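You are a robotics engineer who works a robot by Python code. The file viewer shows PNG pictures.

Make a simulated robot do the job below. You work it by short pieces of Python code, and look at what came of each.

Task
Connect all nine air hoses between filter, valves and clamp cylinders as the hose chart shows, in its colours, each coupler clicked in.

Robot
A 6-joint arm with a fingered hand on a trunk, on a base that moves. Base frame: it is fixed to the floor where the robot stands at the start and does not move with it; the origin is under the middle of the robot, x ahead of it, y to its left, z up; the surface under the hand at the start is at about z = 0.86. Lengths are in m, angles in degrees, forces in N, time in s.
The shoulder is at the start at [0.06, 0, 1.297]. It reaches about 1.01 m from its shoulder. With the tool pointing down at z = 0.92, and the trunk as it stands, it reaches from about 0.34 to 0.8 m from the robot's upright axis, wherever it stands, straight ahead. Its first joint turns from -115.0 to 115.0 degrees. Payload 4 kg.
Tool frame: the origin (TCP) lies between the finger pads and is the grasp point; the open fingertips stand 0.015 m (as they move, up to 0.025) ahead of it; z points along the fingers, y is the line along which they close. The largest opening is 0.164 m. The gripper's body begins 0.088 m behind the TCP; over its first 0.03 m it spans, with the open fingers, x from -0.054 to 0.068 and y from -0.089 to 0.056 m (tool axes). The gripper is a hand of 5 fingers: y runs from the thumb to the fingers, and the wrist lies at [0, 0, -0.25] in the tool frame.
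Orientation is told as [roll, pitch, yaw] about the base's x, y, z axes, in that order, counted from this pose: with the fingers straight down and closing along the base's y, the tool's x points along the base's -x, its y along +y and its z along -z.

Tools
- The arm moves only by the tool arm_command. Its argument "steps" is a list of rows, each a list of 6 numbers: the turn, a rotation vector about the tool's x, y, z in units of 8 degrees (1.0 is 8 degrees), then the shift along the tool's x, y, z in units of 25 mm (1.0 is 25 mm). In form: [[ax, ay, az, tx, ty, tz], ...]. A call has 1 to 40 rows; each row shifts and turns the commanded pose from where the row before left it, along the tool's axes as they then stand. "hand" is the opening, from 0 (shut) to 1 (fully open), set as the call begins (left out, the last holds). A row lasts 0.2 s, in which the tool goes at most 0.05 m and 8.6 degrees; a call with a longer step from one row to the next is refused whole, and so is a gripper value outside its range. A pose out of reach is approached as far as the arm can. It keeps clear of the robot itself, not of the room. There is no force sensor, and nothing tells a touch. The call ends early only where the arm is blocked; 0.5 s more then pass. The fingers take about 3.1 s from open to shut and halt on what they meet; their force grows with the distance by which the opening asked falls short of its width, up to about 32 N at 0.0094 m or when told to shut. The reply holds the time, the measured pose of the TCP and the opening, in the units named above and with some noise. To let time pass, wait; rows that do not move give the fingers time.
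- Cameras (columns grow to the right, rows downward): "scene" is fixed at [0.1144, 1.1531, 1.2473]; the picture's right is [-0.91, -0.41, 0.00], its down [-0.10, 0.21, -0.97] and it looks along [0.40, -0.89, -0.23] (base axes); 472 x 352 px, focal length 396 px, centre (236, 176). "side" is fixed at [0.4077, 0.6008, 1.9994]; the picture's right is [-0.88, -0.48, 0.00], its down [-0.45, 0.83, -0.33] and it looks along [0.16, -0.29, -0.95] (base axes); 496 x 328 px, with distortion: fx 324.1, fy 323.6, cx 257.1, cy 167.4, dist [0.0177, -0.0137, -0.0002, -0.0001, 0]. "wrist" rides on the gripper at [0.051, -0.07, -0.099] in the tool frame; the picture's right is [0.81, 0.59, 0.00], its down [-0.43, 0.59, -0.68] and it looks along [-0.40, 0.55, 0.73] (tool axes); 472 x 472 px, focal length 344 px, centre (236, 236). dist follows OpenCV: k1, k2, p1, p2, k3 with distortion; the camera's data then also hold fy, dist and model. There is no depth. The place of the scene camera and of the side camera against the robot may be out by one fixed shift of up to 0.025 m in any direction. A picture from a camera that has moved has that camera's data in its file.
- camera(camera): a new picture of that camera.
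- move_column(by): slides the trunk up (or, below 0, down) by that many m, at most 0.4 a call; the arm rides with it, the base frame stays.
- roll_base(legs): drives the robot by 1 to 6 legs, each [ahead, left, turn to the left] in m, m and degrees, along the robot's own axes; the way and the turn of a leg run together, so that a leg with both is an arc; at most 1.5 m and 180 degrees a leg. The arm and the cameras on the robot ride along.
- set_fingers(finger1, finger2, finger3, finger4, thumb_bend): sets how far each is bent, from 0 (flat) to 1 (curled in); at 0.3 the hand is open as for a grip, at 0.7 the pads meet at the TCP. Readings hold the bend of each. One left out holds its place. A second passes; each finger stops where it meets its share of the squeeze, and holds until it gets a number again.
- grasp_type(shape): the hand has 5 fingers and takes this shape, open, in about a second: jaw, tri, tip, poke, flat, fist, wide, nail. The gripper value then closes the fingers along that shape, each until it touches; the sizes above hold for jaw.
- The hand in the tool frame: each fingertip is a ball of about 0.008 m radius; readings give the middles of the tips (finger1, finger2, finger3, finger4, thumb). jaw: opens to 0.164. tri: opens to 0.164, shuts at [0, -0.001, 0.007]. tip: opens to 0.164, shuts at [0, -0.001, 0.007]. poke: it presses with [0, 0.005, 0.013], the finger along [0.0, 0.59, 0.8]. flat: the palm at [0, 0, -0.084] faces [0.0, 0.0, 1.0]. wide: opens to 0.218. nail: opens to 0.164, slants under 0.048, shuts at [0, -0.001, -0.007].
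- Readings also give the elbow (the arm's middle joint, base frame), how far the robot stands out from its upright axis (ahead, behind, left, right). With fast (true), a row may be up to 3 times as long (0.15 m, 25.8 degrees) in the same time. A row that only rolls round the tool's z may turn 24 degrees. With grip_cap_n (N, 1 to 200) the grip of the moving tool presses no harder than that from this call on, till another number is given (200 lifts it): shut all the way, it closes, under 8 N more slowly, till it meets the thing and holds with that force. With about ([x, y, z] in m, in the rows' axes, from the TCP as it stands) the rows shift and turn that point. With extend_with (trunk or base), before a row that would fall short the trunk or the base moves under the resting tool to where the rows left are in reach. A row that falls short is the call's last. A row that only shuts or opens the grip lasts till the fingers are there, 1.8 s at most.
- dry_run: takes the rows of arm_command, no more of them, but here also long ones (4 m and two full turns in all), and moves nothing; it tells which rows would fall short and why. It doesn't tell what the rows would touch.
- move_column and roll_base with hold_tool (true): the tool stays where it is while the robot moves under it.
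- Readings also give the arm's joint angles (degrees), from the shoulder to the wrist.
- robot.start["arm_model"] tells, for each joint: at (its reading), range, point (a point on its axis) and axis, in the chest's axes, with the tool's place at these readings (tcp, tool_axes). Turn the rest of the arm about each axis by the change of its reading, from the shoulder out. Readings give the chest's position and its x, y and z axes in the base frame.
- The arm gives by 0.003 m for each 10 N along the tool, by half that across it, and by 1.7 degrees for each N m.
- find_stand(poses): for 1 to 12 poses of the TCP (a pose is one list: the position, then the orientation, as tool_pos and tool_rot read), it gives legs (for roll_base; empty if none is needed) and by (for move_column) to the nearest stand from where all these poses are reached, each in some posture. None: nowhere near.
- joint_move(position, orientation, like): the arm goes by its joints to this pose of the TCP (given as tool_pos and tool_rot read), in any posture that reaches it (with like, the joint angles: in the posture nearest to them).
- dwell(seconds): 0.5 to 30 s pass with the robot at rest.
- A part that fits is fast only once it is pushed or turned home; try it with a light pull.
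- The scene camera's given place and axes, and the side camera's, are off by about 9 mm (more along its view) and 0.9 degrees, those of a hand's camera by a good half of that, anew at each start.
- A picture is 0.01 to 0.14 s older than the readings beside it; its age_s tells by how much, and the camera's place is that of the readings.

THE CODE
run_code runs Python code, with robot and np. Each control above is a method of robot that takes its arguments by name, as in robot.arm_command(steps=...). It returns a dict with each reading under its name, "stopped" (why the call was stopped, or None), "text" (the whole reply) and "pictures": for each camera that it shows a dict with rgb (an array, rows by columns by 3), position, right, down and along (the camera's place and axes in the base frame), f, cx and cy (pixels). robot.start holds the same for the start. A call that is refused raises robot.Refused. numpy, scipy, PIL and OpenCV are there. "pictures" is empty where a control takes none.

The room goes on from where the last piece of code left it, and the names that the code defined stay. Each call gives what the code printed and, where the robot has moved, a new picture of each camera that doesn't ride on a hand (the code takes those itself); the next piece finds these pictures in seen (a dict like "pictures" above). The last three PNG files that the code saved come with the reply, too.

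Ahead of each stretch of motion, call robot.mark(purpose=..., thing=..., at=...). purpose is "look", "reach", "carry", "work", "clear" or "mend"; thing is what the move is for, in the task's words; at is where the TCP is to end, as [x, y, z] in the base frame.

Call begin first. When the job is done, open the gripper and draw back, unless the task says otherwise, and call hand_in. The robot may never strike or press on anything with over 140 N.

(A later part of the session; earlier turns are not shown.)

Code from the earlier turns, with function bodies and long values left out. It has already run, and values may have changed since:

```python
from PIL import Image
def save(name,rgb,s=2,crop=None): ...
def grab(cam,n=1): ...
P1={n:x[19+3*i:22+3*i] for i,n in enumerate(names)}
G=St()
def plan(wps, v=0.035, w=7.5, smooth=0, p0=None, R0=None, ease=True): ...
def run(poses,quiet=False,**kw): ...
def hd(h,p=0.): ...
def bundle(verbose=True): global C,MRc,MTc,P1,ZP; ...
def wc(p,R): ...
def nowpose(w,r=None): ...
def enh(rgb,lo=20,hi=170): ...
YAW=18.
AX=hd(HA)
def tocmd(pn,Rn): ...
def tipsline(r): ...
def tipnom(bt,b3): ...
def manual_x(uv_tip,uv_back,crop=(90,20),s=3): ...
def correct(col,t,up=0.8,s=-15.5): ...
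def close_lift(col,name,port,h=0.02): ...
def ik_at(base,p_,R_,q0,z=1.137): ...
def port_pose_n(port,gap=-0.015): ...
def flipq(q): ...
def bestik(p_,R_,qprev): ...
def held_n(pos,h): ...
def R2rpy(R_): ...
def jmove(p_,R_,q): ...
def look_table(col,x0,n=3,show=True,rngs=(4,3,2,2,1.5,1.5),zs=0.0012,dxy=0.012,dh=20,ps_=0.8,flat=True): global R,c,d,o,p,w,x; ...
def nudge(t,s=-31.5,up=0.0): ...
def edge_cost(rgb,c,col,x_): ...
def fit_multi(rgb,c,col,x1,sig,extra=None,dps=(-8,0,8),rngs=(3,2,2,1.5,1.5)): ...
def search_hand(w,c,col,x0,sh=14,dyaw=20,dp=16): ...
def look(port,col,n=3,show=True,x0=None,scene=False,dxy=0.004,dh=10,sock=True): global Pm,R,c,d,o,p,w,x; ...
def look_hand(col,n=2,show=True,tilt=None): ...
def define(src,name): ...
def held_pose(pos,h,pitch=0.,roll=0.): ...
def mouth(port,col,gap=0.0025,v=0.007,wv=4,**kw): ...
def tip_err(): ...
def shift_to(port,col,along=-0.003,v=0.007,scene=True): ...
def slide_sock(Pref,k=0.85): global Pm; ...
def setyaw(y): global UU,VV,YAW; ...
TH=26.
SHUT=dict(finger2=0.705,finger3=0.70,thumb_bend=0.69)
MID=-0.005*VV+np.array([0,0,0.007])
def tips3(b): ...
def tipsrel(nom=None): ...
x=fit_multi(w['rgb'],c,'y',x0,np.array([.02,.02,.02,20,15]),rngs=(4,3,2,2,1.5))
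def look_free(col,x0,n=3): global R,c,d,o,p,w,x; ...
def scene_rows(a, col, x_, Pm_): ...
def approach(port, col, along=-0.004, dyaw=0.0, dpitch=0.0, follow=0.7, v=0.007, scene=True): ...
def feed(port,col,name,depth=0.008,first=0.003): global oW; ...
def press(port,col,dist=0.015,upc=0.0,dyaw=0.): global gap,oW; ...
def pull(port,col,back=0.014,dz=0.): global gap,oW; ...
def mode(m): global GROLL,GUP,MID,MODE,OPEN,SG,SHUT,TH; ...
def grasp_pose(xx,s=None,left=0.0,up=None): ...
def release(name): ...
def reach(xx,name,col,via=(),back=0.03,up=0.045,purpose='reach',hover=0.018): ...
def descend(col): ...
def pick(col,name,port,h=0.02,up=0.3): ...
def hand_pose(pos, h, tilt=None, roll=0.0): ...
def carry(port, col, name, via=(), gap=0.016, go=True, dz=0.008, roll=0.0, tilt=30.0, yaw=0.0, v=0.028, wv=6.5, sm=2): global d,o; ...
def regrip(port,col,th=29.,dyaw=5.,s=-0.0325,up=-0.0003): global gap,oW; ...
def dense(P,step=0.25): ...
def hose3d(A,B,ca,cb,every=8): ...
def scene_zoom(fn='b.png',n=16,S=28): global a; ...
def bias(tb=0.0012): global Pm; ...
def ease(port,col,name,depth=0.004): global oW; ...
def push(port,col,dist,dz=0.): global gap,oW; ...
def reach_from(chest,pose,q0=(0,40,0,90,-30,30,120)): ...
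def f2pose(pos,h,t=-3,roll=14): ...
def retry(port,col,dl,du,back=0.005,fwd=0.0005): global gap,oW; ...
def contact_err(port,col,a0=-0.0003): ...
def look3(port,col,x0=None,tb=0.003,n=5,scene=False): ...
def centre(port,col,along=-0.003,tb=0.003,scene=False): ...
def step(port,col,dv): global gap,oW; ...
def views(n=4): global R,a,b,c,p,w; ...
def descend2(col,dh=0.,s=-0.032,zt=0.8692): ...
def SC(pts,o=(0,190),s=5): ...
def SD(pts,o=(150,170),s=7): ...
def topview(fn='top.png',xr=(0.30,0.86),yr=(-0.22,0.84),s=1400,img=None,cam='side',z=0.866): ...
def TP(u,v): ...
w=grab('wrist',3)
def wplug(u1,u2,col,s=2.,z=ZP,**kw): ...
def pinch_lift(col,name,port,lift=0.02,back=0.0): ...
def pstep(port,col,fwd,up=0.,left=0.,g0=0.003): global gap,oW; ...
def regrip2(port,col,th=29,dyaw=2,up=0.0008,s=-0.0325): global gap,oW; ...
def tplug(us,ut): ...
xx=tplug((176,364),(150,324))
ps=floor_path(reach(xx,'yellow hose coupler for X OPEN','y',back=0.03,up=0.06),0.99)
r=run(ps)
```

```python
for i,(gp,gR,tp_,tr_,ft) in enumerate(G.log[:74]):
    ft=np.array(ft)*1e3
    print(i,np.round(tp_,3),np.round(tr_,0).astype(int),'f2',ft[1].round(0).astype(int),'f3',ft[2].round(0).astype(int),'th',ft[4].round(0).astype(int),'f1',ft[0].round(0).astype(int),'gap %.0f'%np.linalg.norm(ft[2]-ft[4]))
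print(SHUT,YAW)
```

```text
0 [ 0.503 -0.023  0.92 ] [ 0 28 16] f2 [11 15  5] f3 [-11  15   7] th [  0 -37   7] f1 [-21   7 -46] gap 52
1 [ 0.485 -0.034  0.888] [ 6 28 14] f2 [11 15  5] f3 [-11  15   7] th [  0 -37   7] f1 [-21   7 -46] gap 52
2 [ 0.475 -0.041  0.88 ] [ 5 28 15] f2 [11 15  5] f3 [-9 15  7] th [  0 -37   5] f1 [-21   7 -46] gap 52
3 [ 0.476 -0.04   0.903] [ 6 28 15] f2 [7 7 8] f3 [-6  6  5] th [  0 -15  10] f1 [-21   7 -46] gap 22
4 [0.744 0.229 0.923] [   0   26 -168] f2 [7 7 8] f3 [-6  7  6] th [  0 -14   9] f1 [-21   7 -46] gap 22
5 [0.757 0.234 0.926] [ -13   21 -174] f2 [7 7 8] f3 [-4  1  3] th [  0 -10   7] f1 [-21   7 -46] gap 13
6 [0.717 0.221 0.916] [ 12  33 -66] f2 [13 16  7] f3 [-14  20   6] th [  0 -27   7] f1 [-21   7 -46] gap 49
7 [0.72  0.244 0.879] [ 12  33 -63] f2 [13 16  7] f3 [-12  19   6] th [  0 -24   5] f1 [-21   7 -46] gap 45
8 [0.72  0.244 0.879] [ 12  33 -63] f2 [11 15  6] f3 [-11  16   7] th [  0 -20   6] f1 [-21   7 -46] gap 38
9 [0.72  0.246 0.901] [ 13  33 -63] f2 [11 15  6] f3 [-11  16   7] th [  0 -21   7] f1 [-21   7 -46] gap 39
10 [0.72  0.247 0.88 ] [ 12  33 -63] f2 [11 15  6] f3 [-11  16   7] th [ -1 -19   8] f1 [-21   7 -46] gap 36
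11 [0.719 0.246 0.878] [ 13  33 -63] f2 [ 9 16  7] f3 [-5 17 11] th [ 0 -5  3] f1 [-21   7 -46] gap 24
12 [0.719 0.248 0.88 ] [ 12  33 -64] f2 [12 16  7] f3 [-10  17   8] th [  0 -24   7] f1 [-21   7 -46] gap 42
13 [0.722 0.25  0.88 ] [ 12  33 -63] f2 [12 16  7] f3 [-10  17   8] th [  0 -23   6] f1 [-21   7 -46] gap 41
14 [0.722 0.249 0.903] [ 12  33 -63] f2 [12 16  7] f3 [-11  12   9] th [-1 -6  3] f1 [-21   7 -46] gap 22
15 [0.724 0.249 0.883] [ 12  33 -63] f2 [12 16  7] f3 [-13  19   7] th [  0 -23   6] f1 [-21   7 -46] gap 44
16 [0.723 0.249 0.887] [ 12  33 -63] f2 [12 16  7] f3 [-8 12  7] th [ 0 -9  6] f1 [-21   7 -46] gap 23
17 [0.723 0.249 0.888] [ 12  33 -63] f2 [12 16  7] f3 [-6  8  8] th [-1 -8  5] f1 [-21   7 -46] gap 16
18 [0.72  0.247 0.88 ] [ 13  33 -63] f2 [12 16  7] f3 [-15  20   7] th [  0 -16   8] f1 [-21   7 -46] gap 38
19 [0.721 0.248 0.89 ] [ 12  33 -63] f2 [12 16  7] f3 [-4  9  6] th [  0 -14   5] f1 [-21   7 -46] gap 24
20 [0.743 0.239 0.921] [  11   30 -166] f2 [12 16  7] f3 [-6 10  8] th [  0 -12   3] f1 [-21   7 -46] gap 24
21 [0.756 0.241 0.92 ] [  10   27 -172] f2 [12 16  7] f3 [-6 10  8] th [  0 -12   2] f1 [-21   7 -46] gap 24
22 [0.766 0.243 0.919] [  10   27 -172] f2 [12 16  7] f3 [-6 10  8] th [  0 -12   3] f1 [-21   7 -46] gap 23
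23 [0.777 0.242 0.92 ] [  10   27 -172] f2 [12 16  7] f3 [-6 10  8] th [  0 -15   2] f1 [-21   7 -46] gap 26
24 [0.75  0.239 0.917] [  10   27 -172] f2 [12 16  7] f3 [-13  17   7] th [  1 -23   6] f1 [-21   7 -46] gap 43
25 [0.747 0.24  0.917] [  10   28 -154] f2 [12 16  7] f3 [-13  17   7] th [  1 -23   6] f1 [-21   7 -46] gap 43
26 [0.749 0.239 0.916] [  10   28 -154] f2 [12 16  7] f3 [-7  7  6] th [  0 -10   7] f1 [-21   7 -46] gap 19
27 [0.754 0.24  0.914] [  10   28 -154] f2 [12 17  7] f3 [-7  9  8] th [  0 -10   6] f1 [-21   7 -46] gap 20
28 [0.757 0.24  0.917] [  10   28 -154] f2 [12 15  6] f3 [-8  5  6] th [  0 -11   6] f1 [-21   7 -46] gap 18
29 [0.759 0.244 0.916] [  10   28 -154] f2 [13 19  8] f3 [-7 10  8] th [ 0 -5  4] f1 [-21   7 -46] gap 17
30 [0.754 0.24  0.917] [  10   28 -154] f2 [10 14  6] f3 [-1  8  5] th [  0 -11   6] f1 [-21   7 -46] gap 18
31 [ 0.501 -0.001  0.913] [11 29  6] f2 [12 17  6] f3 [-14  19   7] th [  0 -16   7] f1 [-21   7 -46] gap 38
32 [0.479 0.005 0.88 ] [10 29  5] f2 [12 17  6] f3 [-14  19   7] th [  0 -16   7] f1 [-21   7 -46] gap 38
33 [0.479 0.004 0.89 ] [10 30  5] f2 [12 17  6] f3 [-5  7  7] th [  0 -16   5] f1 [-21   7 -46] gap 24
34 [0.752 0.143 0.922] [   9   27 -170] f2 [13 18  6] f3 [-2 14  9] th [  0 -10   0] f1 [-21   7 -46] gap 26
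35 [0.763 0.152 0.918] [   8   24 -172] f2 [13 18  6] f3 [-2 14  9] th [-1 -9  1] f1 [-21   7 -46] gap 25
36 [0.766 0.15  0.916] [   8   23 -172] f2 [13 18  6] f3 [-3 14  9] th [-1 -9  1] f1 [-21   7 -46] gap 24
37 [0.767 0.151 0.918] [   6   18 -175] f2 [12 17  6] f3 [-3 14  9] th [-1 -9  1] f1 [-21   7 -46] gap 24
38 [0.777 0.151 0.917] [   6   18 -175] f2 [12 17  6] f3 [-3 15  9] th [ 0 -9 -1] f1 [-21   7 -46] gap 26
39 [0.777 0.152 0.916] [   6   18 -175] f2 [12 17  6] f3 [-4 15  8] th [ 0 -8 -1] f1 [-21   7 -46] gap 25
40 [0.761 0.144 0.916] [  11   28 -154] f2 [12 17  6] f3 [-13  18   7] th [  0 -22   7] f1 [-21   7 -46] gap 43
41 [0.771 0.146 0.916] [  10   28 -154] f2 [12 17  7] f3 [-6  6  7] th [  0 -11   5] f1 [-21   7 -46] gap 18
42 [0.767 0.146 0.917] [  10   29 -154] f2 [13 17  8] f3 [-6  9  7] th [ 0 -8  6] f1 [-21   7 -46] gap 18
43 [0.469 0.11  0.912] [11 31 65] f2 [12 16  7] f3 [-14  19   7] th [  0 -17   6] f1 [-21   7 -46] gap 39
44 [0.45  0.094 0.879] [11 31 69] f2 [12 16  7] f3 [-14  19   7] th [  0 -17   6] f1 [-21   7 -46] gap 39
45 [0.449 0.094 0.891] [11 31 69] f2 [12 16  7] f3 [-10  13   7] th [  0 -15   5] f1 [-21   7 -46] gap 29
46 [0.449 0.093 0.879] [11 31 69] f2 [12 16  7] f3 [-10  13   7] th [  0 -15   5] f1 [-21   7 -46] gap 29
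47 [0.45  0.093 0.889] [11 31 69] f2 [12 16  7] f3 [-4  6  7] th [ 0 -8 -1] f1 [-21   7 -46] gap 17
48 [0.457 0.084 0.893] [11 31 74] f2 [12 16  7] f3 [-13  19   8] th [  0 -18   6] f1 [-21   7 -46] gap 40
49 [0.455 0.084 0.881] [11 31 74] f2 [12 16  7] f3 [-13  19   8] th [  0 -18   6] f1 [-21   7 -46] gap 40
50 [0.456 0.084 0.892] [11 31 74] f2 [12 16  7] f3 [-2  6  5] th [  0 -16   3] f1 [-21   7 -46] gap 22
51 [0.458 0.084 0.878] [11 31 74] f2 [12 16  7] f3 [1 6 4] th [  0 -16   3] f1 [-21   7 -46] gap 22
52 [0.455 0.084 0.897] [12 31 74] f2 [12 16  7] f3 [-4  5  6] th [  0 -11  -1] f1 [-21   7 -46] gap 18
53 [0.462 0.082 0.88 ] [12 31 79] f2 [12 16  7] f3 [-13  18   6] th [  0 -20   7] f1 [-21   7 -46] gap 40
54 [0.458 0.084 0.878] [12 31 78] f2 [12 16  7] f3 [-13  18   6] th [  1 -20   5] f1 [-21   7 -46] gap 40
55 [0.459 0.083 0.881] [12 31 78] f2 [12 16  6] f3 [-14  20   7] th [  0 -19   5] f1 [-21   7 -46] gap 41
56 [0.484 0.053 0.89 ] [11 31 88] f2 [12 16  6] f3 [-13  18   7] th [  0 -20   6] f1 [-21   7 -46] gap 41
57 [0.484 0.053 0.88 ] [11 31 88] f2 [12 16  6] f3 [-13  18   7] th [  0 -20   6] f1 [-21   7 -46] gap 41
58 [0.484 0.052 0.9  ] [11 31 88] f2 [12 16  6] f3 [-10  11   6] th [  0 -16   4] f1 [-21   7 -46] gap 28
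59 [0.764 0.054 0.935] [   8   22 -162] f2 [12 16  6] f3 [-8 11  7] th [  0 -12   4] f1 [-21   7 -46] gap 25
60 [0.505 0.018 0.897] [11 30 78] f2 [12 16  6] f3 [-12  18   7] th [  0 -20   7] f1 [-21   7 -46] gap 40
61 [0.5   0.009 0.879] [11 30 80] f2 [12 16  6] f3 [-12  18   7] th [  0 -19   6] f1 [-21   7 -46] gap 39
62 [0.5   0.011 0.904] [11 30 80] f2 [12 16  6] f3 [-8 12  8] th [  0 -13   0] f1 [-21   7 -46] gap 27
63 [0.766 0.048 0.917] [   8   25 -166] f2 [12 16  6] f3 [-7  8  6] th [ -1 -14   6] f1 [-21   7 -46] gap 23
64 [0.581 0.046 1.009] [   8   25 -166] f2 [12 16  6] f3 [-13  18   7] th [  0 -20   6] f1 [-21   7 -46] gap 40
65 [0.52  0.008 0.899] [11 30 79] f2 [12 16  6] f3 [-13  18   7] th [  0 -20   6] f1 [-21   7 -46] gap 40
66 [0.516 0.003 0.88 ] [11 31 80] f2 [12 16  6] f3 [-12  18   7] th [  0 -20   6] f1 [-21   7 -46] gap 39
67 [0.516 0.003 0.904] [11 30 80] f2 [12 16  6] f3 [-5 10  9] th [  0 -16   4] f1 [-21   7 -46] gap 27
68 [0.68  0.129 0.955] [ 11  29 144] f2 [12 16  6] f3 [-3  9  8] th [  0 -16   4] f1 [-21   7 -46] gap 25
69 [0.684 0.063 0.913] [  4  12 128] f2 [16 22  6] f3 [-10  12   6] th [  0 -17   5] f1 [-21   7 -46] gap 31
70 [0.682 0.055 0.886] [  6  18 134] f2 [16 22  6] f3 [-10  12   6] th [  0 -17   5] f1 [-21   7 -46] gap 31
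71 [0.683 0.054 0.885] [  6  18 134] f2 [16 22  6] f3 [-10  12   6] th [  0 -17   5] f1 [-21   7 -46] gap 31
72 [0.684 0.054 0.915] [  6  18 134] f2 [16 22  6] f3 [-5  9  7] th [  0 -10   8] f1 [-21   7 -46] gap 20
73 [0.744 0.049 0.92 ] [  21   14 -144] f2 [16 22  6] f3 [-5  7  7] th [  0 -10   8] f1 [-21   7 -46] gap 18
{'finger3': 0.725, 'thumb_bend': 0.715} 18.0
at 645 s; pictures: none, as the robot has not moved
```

```python
robot.mark(purpose='mend',thing='yellow hose coupler, missed pinch',at=[float(v) for v in G.p+[0,0,-0.021]])
r=robot.set_fingers(finger3=0.666,thumb_bend=0.668); G.last=r; tipsline(r)
look_table('y',np.r_[x[:2],ZP,x[3],0],dxy=0.004,dh=5)
t=descend2('y',s=-0.0298,zt=0.8686); print(tipsrel().round(1))
r=robot.set_fingers(finger3=0.698,thumb_bend=0.692); G.last=r; tipsline(r)
w=grab('wrist',3); p,R=nowpose(w); c=wc(p,R)
x=fit_multi(w['rgb'],c,'y',x,np.array([.005,.005,.002,10,10]),dps=(-4,0,4)); print(tipsrel().round(1)); save('c.png',enh(w['rgb'],5,170),5,(130,130,330,290))
```

```text
t 645.9 bend [1.0, 0.61, 0.66, 0.84, 0.66] f2 [16.1 21.   5.6] f3 [-9.9 13.1  7.2] th [ -0.3 -15.2   5.9] f3-th 29.9
off [ 2.6  1.  -1.3] fit [0.6137 0.7256 0.8681] [38.3  1. ] {'s': (28, -0.01), 'f': (15, 0.23), 'h': (6, -0.01), 'c': (14, 0.06), 'n': (19, 0.11), 'e': (10, -0.33), 't': (7, 0.03)} sd [0.26 0.07 0.34 0.24 0.36]
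a.png crop (90, 20, 400, 300) s 3
t 647.4 stopped None pos [0.5902, 0.7063, 0.8774] err mm [ 2.9  0.6 -0.1] deg [-0.1 -0.1  0.1] q [-32.9, 41.7, 0.0, 96.3, 10.0, 14.5, 57.5]
off [2.5 1.1 0.1] fit [0.613  0.7256 0.8686] [38.2  0.6] {'s': (28, -0.05), 'f': (15, 0.2), 'h': (7, 0.11), 'c': (14, 0.03), 'n': (19, 0.11), 'e': (10, -0.25), 't': (7, 0.01)} sd [0.25 0.07 0.28 0.23 0.31]
a.png crop (90, 20, 400, 300) s 3
f3 [-31.2 -15.1   0.7] th [-30.7  13.7   1.1] z 0.87
[[ -7.7 -15.3  14.3]
 [-31.  -16.1   2.3]
 [-31.5  14.    1.8]]
t 648.7 bend [1.0, 0.61, 0.68, 0.84, 0.7] f2 [16.1 21.   5.6] f3 [-6.8 10.3  5.3] th [ 0.2 -4.7  2.4] f3-th 16.8
costs [(108.3, np.float64(-1.1)), (115.6, np.float64(-0.2)), (119.1, np.float64(3.0))] fit [0.6127 0.7264 0.8694] [48.1 -1.3] {'s': (8, -0.11), 'f': (13, 0.07), 'h': (0, None), 'c': (8, -0.03), 'n': (7, 0.23), 'e': (9, 0.02), 't': (2, 0.14)} sd [0.68 0.15 0.81 0.59 0.81]
[[-11.  -14.2  12.5]
 [-32.3  -7.4   0.6]
 [-29.1   8.7   4.1]]
at 649 s; pictures: scene, side, a.png, b.png, c.png
```

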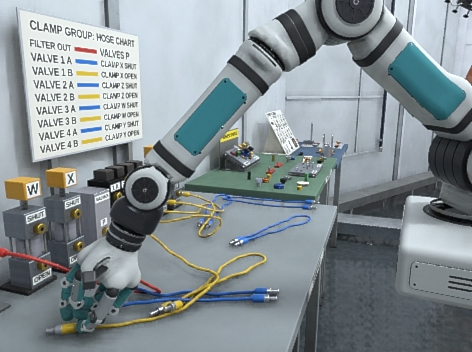

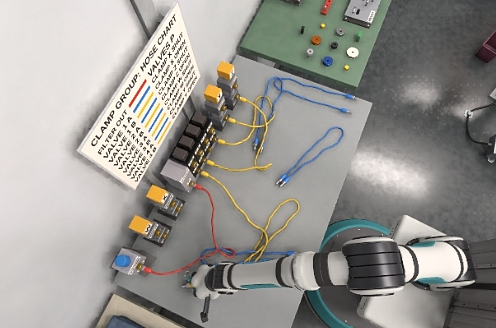

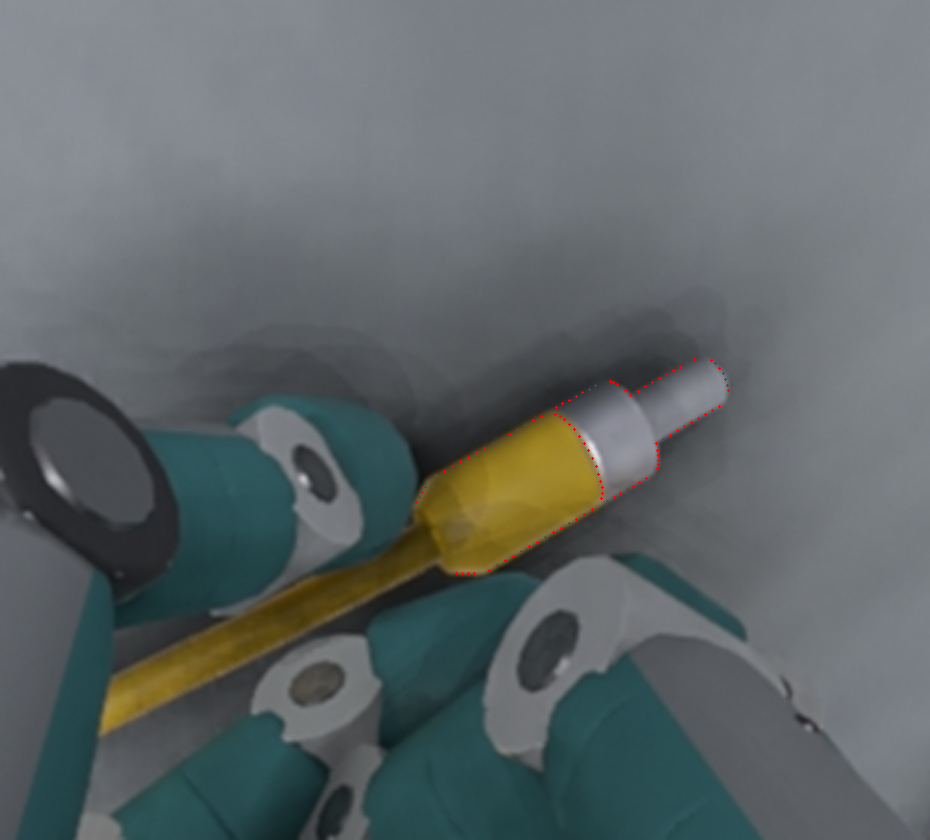

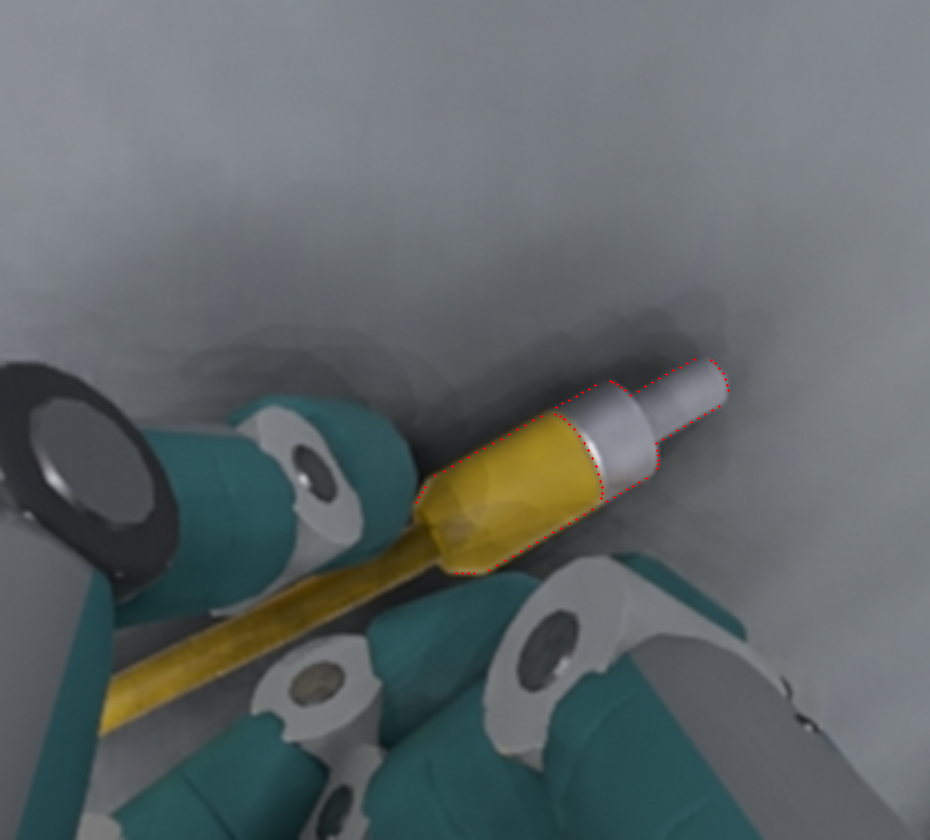

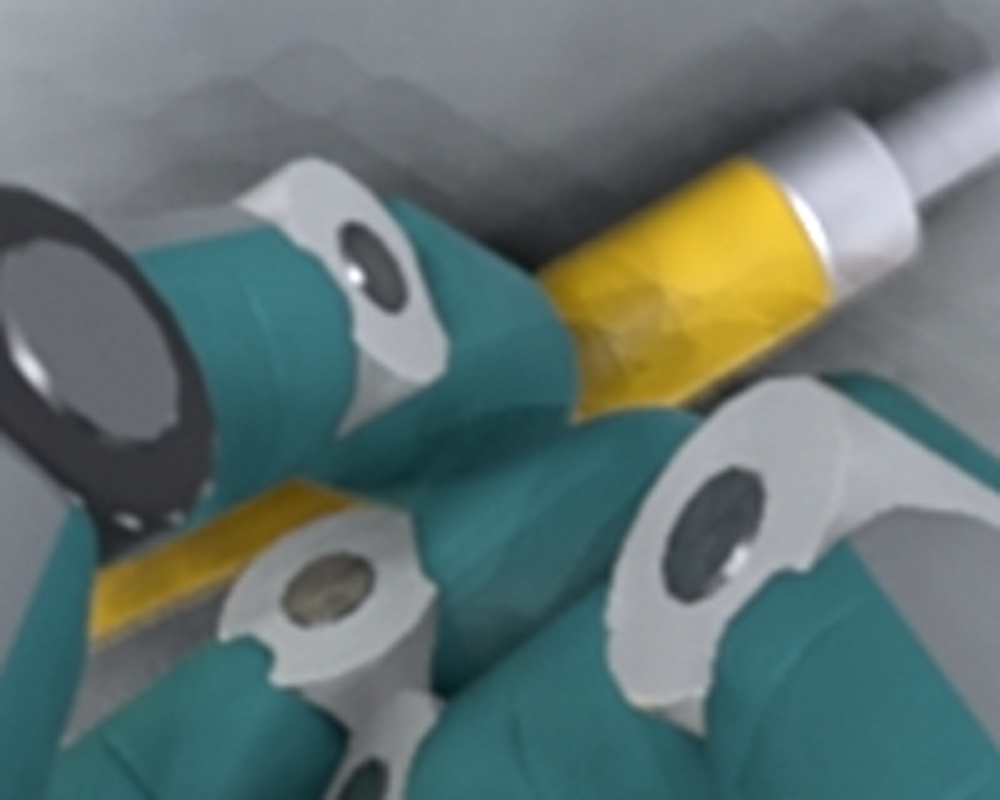

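```python
r=robot.set_fingers(finger3=0.664,thumb_bend=0.662); G.last=r; tipsline(r)
look_table('y',np.r_[x[:2],ZP,39,0],dxy=0.004,dh=8)
def settle(col,s=-0.0315,zt=0.8696,roll=6.,dh=0.,th=None,lift=0.003,left=0.):
    M=x[:3]+s*hd(x[3])+left*np.cross([0,0,1.],hd(x[3])); M[2]=zt
    pg,Rg=tocmd(*hand_pose(M,x[3]+dh,TH if th is None else th,roll))
    wps=[(pg,Rg,0.005)]
    if lift: wps=[(pg+[0,0,lift],Rg,0.008)]+wps
    r=run(plan(wps,w=4,smooth=0.7)); tipsline(r)
    look_table(col,x,dxy=0.004,dh=5,zs=0.0015); print(tipsrel().round(1),'z',(p+R@MID)[2].round(4)); save('b.png',enh(w['rgb'],5,170),5,(130,130,330,290))
settle('y')
```

```text
t 650.6 bend [1.0, 0.61, 0.7, 0.84, 0.68] f2 [16.1 21.   5.6] f3 [-5.7  4.7  7. ] th [-0.3 -9.9  0.9] f3-th 16.7
off [2.3 1.2 0.3] fit [0.6136 0.7272 0.8688] [36.3  0.8] {'s': (28, -0.02), 'f': (15, 0.2), 'h': (7, -0.05), 'c': (14, 0.15), 'n': (18, 0.22), 'e': (10, -0.38), 't': (7, 0.09)} sd [0.23 0.06 0.27 0.22 0.3 ]
a.png crop (90, 20, 400, 300) s 3
t 652.2 stopped None pos [0.5882, 0.7064, 0.8758] err mm [ 2.1  0.1 -1.1] deg [-0.1 -0.1  0.1] q [-31.1, 41.9, 0.0, 96.5, 30.1, 15.6, 41.1]
t 652.2 bend [1.0, 0.61, 0.68, 0.84, 0.69] f2 [16.1 21.   5.6] f3 [-4.6 11.6  6. ] th [ -0.3 -14.9   5.8] f3-th 26.8
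off [ 2.5  1.5 -0.7] fit [0.6106 0.7301 0.8685] [38.7  1. ] {'s': (28, -0.02), 'f': (15, 0.26), 'h': (6, 0.0), 'c': (14, -0.0), 'n': (20, 0.09), 'e': (10, -0.46), 't': (7, 0.2)} sd [0.2  0.04 0.27 0.19 0.33]
a.png crop (90, 20, 400, 300) s 3
[[ -9.8 -20.1  11.6]
 [-29.5 -15.5   1.2]
 [-32.1  11.2   2.3]] z 0.8686
at 653 s; pictures: scene, side, a.png, b.png
```

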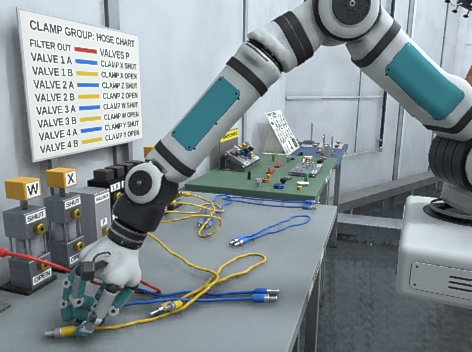

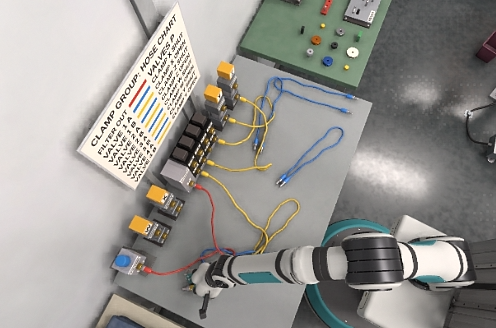

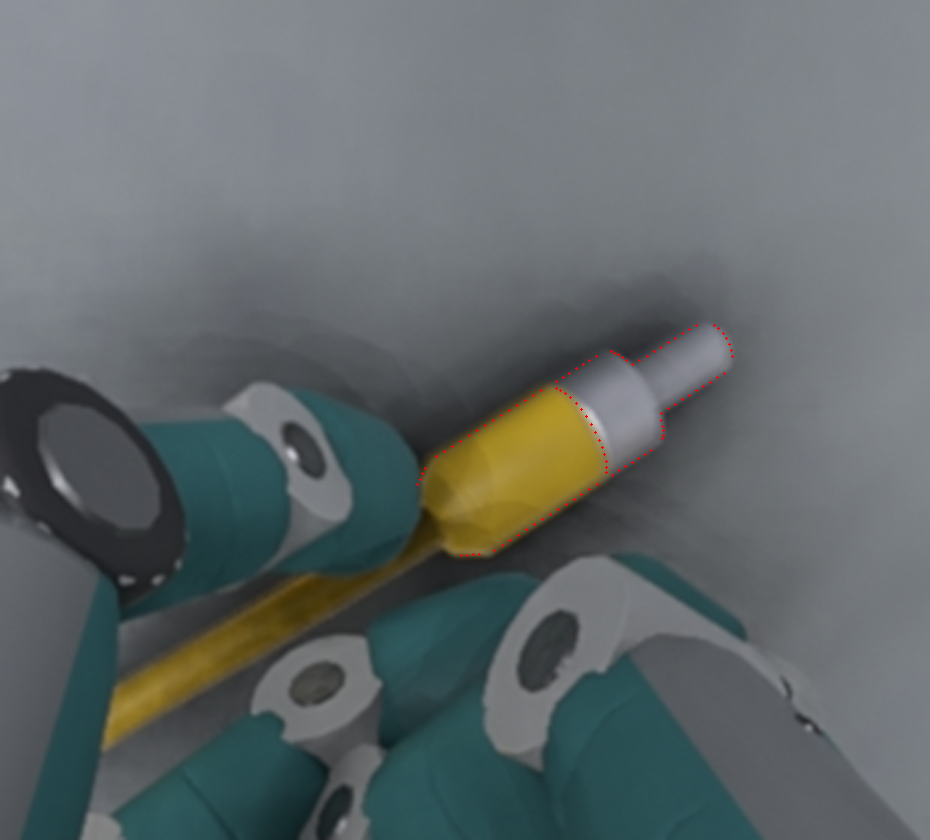

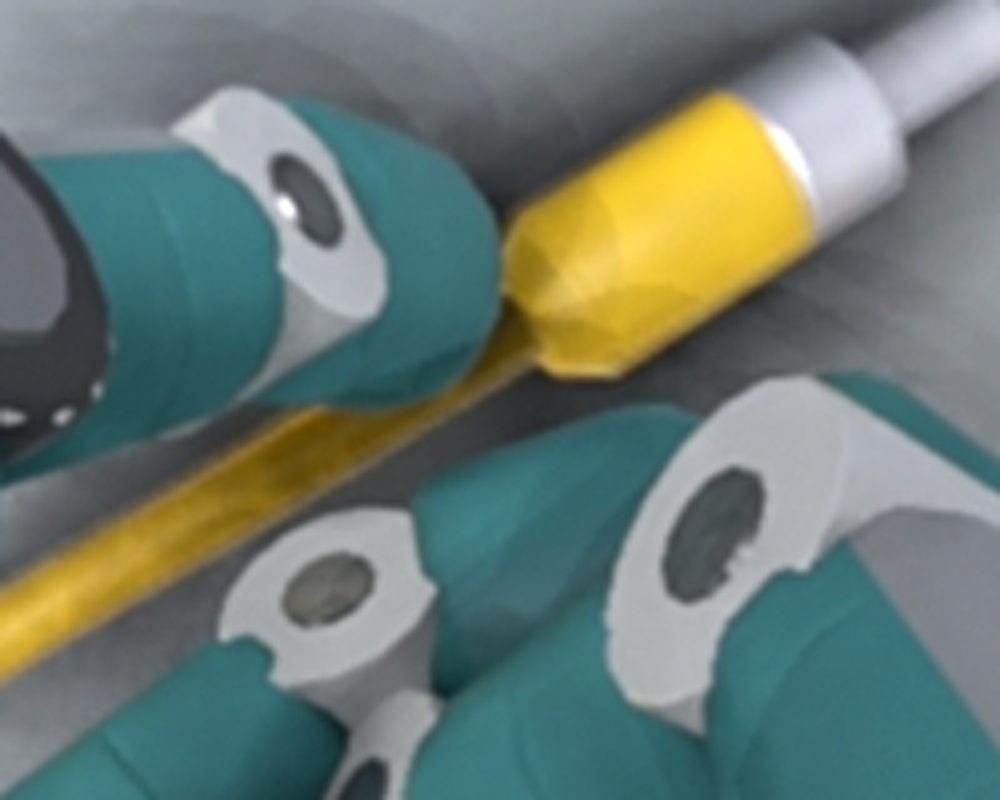

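```python
r=run(plan([(G.p+[0,0,0.011],G.R)],v=0.008)); tipsline(r)
look_table('y',x,dxy=0.004,dh=5); print(tipsrel().round(1)); save('c.png',enh(w['rgb'],5,170),5,(130,130,330,290))
settle('y',lift=0,zt=0.8700)
```

```text
t 655.1 stopped None pos [0.5884, 0.707, 0.8881] err mm [2.3 0.7 0.2] deg [-0.1  0.   0.1] q [-31.0, 40.7, 0.0, 96.7, 28.6, 16.6, 42.7]
t 655.1 bend [1.0, 0.61, 0.64, 0.84, 0.66] f2 [16.1 21.   5.6] f3 [-9.5 14.8  7.7] th [  0.2 -13.8   4.7] f3-th 30.3
off [3.  0.9 0.1] fit [0.609  0.7308 0.8694] [36.7  0.7] {'s': (28, -0.01), 'f': (15, 0.21), 'h': (2, 0.26), 'c': (14, -0.02), 'n': (20, 0.08), 'e': (10, -0.33), 't': (7, 0.15)} sd [0.24 0.04 0.36 0.19 0.35]
a.png crop (90, 20, 400, 300) s 3
[[ -8.  -22.6  22.4]
 [-30.3 -23.    8.2]
 [-31.2   6.8  14.3]]
t 656.4 stopped None pos [0.5852, 0.7115, 0.879] err mm [4.3 1.5 1.5] deg [ 0.1 -0.2 -0.3] q [-31.6, 41.6, 0.0, 96.9, 29.6, 15.3, 42.1]
t 656.4 bend [1.0, 0.61, 0.67, 0.84, 0.66] f2 [16.1 21.   5.6] f3 [-7.9 13.6  6.1] th [ -0.4 -16.4   7. ] f3-th 30.9
off [4.2 1.9 0.5] fit [0.6095 0.7315 0.8694] [36.7  0.4] {'s': (28, -0.01), 'f': (15, 0.24), 'h': (8, 0.03), 'c': (14, 0.09), 'n': (20, 0.08), 'e': (10, -0.32), 't': (7, 0.16)} sd [0.2  0.05 0.26 0.19 0.32]
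a.png crop (90, 20, 400, 300) s 3
[[ -9.5 -16.8  12.5]
 [-31.4 -15.7   0.3]
 [-32.6  15.1   1.8]] z 0.8704
at 656 s; pictures: scene, side, c.png, a.png, b.png
```

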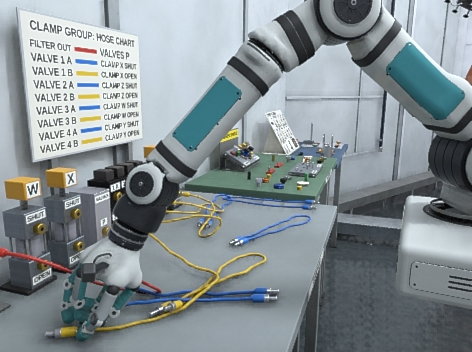

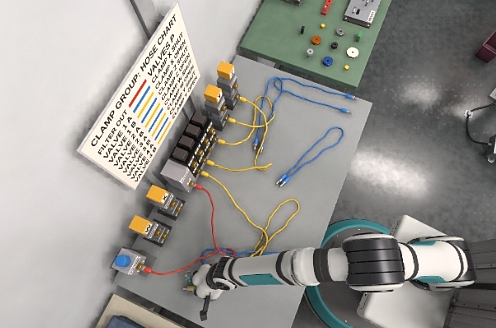

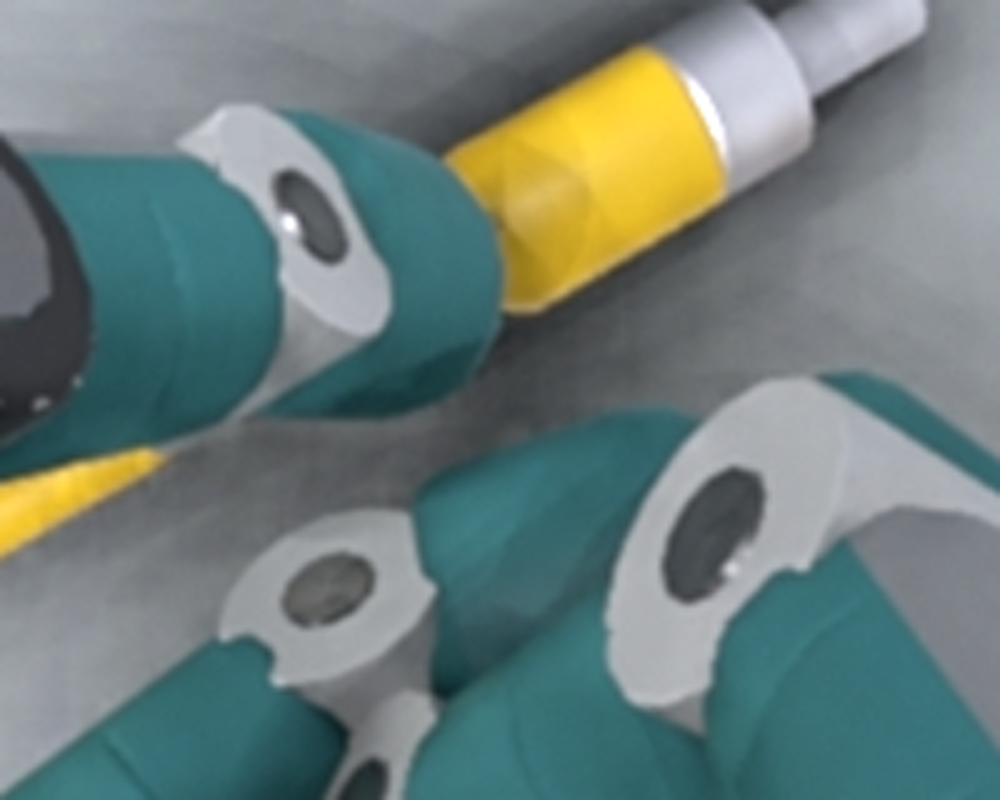

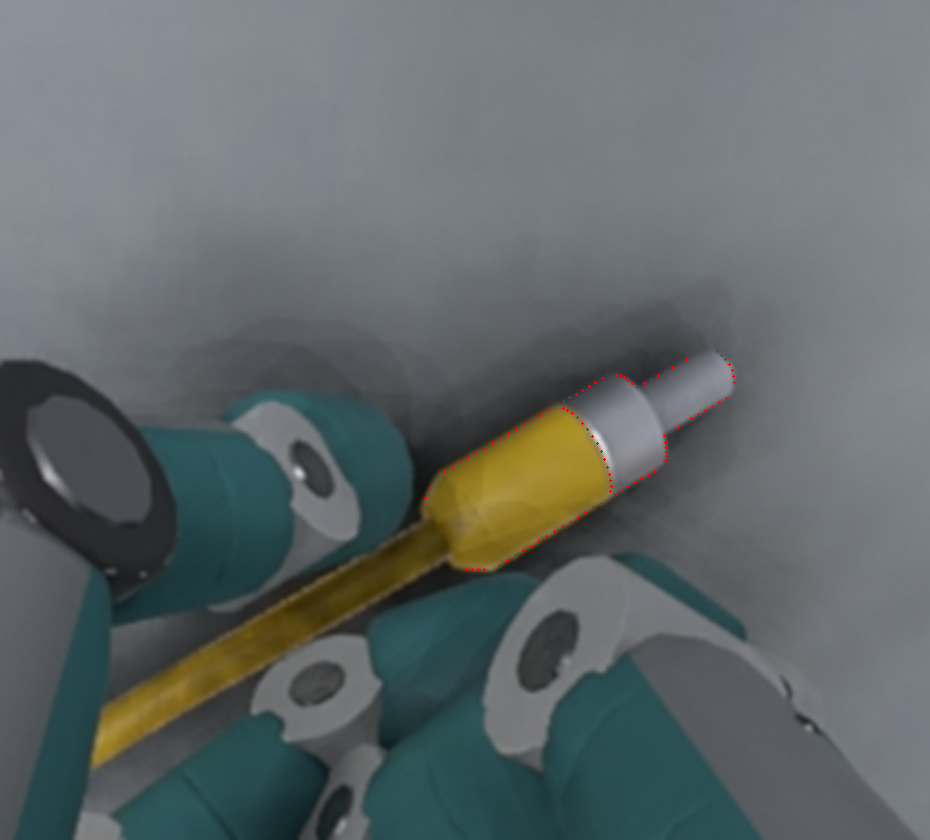

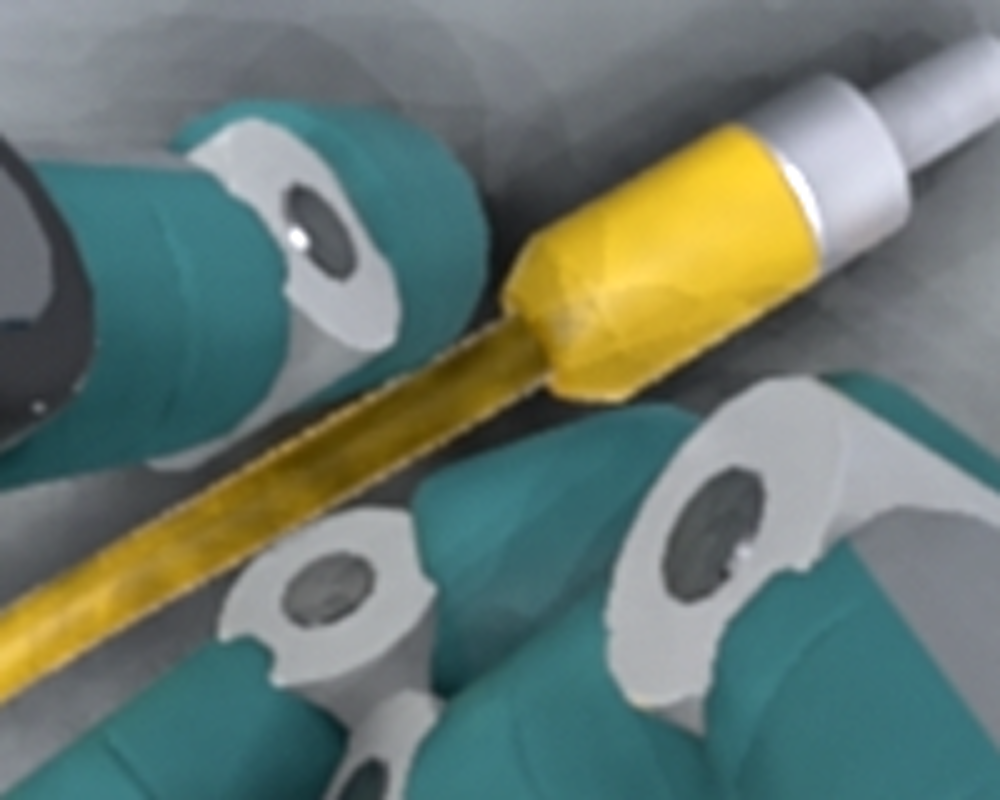

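```python
r=robot.set_fingers(finger3=0.724,thumb_bend=0.703); G.last=r; tipsline(r)
w=grab('wrist',3); p,R=nowpose(w); c=wc(p,R); save('c.png',enh(w['rgb'],5,170),5,(130,130,330,290))
```

```text
t 657.7 bend [1.0, 0.61, 0.7, 0.84, 0.7] f2 [16.1 21.   5.6] f3 [-4.5  4.8  6.7] th [  0.6 -10.8   7.8] f3-th 16.4
at 658 s; pictures: scene, side, c.png
```

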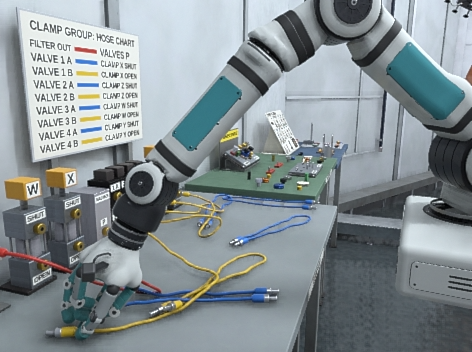

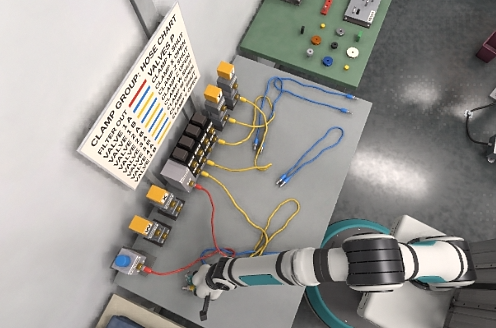

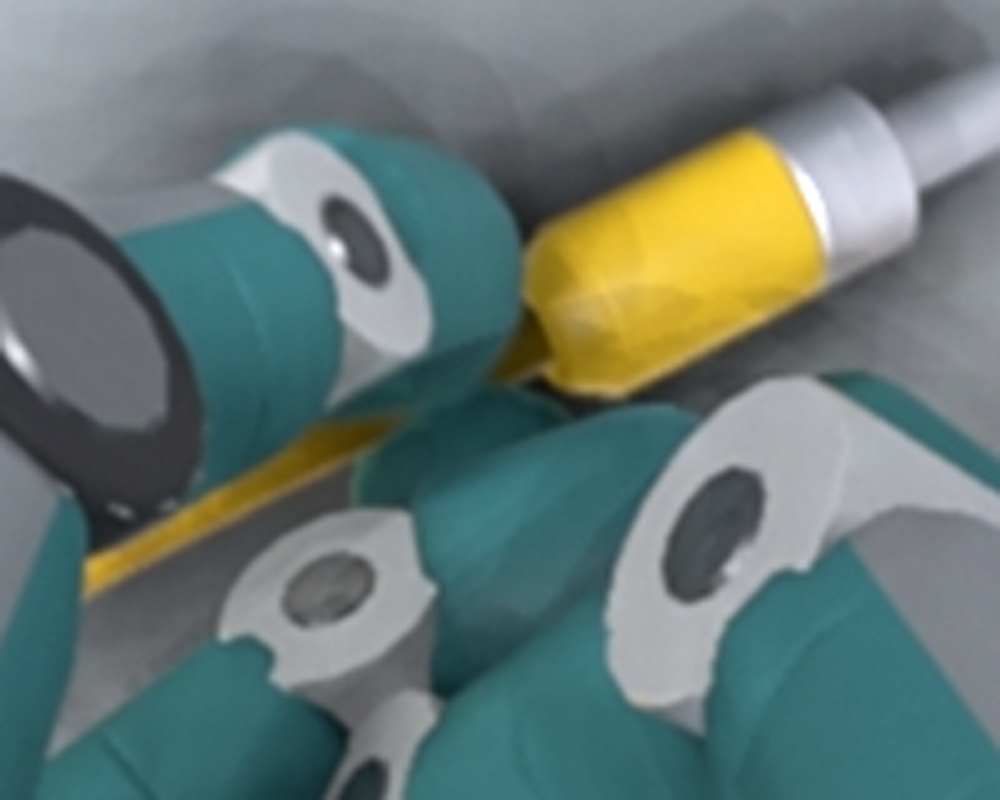

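```python
def lift_look(col,name,port,lift=0.02,back=0.0):
    robot.mark(purpose='carry',thing=name,at=[float(v) for v in P1[port]-AX*0.04])
    r=run(plan([(G.p+[0,0,0.011],G.R,0.008),(G.p+[0,0,lift+0.002]-hd(x[3])*back,G.R,0.010)],smooth=0.7)); tipsline(r)
    look_hand(col,tilt=TH+3); save('c.png',enh(w['rgb'],5,170),5,(130,130,330,290))
lift_look('y','yellow hose coupler to X OPEN','XO')
```

```text
t 659.2 stopped None pos [0.5848, 0.7099, 0.8986] err mm [ 3.9 -0.1 -0.9] deg [-0.2 -0.1 -0.2] q [-31.7, 39.3, 0.0, 97.0, 25.3, 17.6, 46.5]
t 659.2 bend [1.0, 0.61, 0.7, 0.84, 0.7] f2 [16.1 21.   5.6] f3 [-5.4  3.1  7.7] th [-0.1 -8.9  7.3] f3-th 13.1
costs [(27.5, np.float64(-5.6)), (27.5, np.float64(-5.6)), (27.5, np.float64(-5.6)), (27.6, np.float64(-5.6)), (27.7, np.float64(-5.6))] fit [0.6082 0.7337 0.8816] [37.4 -5.6] {'s': (28, -0.01), 'f': (15, 0.07), 'h': (5, 0.17), 'c': (14, -0.09), 'n': (20, 0.06), 'e': (10, -0.09), 't': (7, 0.09)} sd [0.26 0.05 0.36 0.21 0.36]
inhand [20.4  4.2 30.4] tilt 33.6 yaw 0.4
f2 s -13.0 left -17.2 up 21.3 (27.3); f3 s -33.4 left -6.7 up 5.1 (8.4); th s -32.4 left 6.4 up 6.2 (8.9);
at 659 s; pictures: scene, side, a.png, c.png
```

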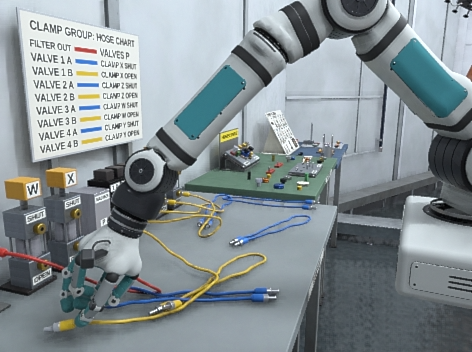

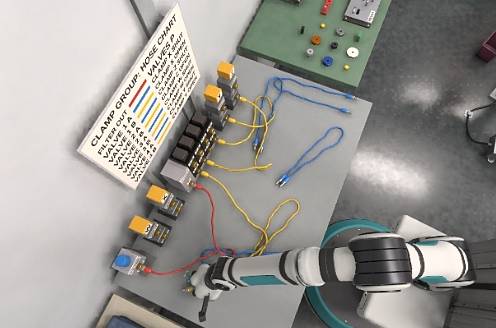

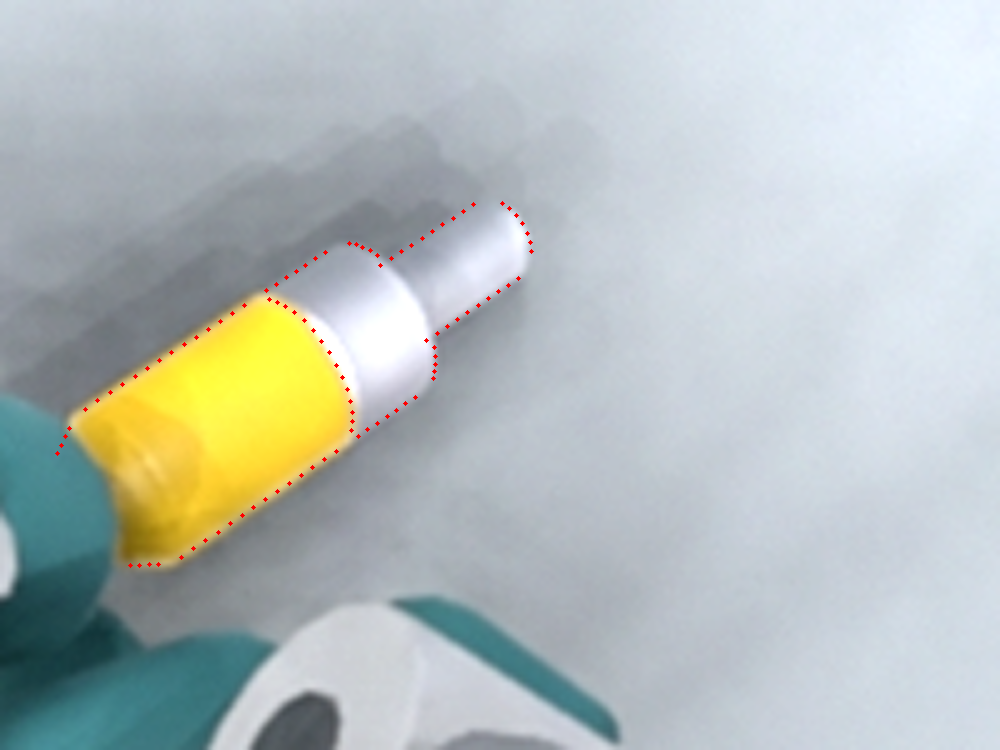

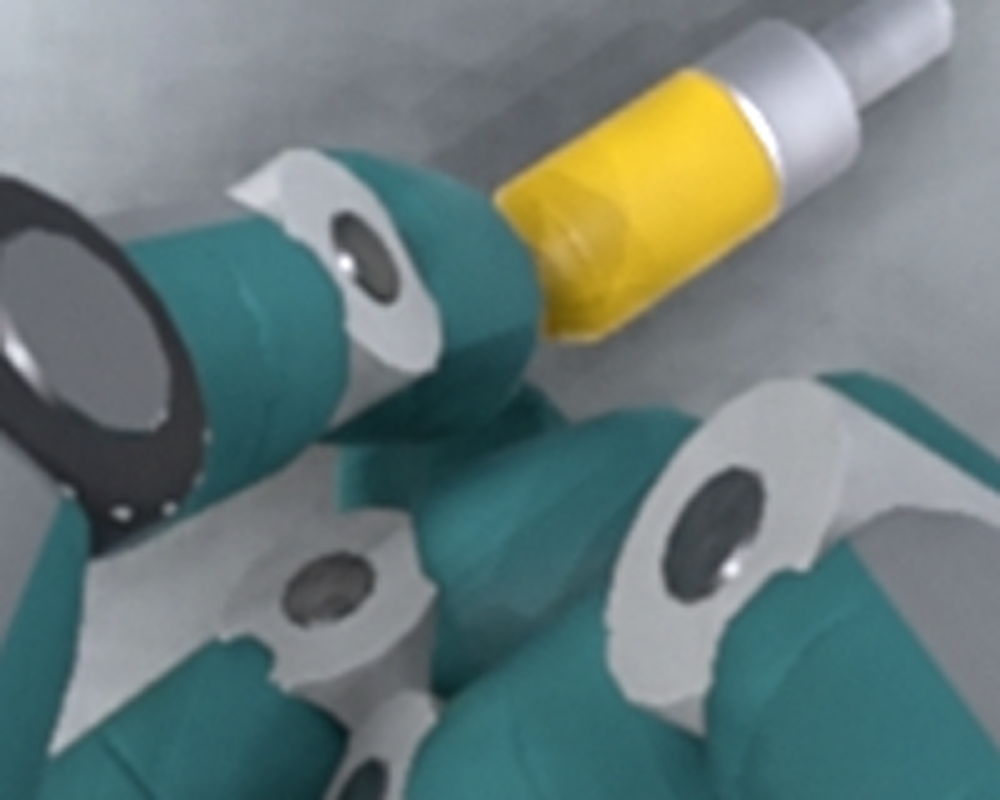

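```python
import inspect
views(); topview()
look_hand('y',show=False); print(x); tipsline(G.last)
```

```text
costs [(28.7, np.float64(-5.6)), (28.8, np.float64(-5.6)), (28.8, np.float64(-5.6)), (28.9, np.float64(-5.6)), (28.9, np.float64(-5.6))] fit [0.6081 0.7337 0.8817] [37.3 -5.6] {'s': (28, -0.03), 'f': (15, 0.17), 'h': (5, 0.16), 'c': (14, -0.09), 'n': (20, 0.08), 'e': (10, -0.1), 't': (7, 0.07)} sd [0.26 0.05 0.36 0.21 0.35]
inhand [20.4  4.2 30.3] tilt 33.6 yaw 0.4
f2 s -12.9 left -17.2 up 21.2 (27.3); f3 s -33.3 left -6.7 up 5.0 (8.4); th s -32.3 left 6.3 up 6.1 (8.8); 
[ 0.60809727  0.73370057  0.88170642 37.34851259 -5.61612073]
t 659.2 bend [1.0, 0.61, 0.7, 0.84, 0.7] f2 [16.1 21.   5.6] f3 [-5.4  3.1  7.7] th [-0.1 -8.9  7.3] f3-th 13.1
at 659 s; pictures: b.png, c.png, top.png
```

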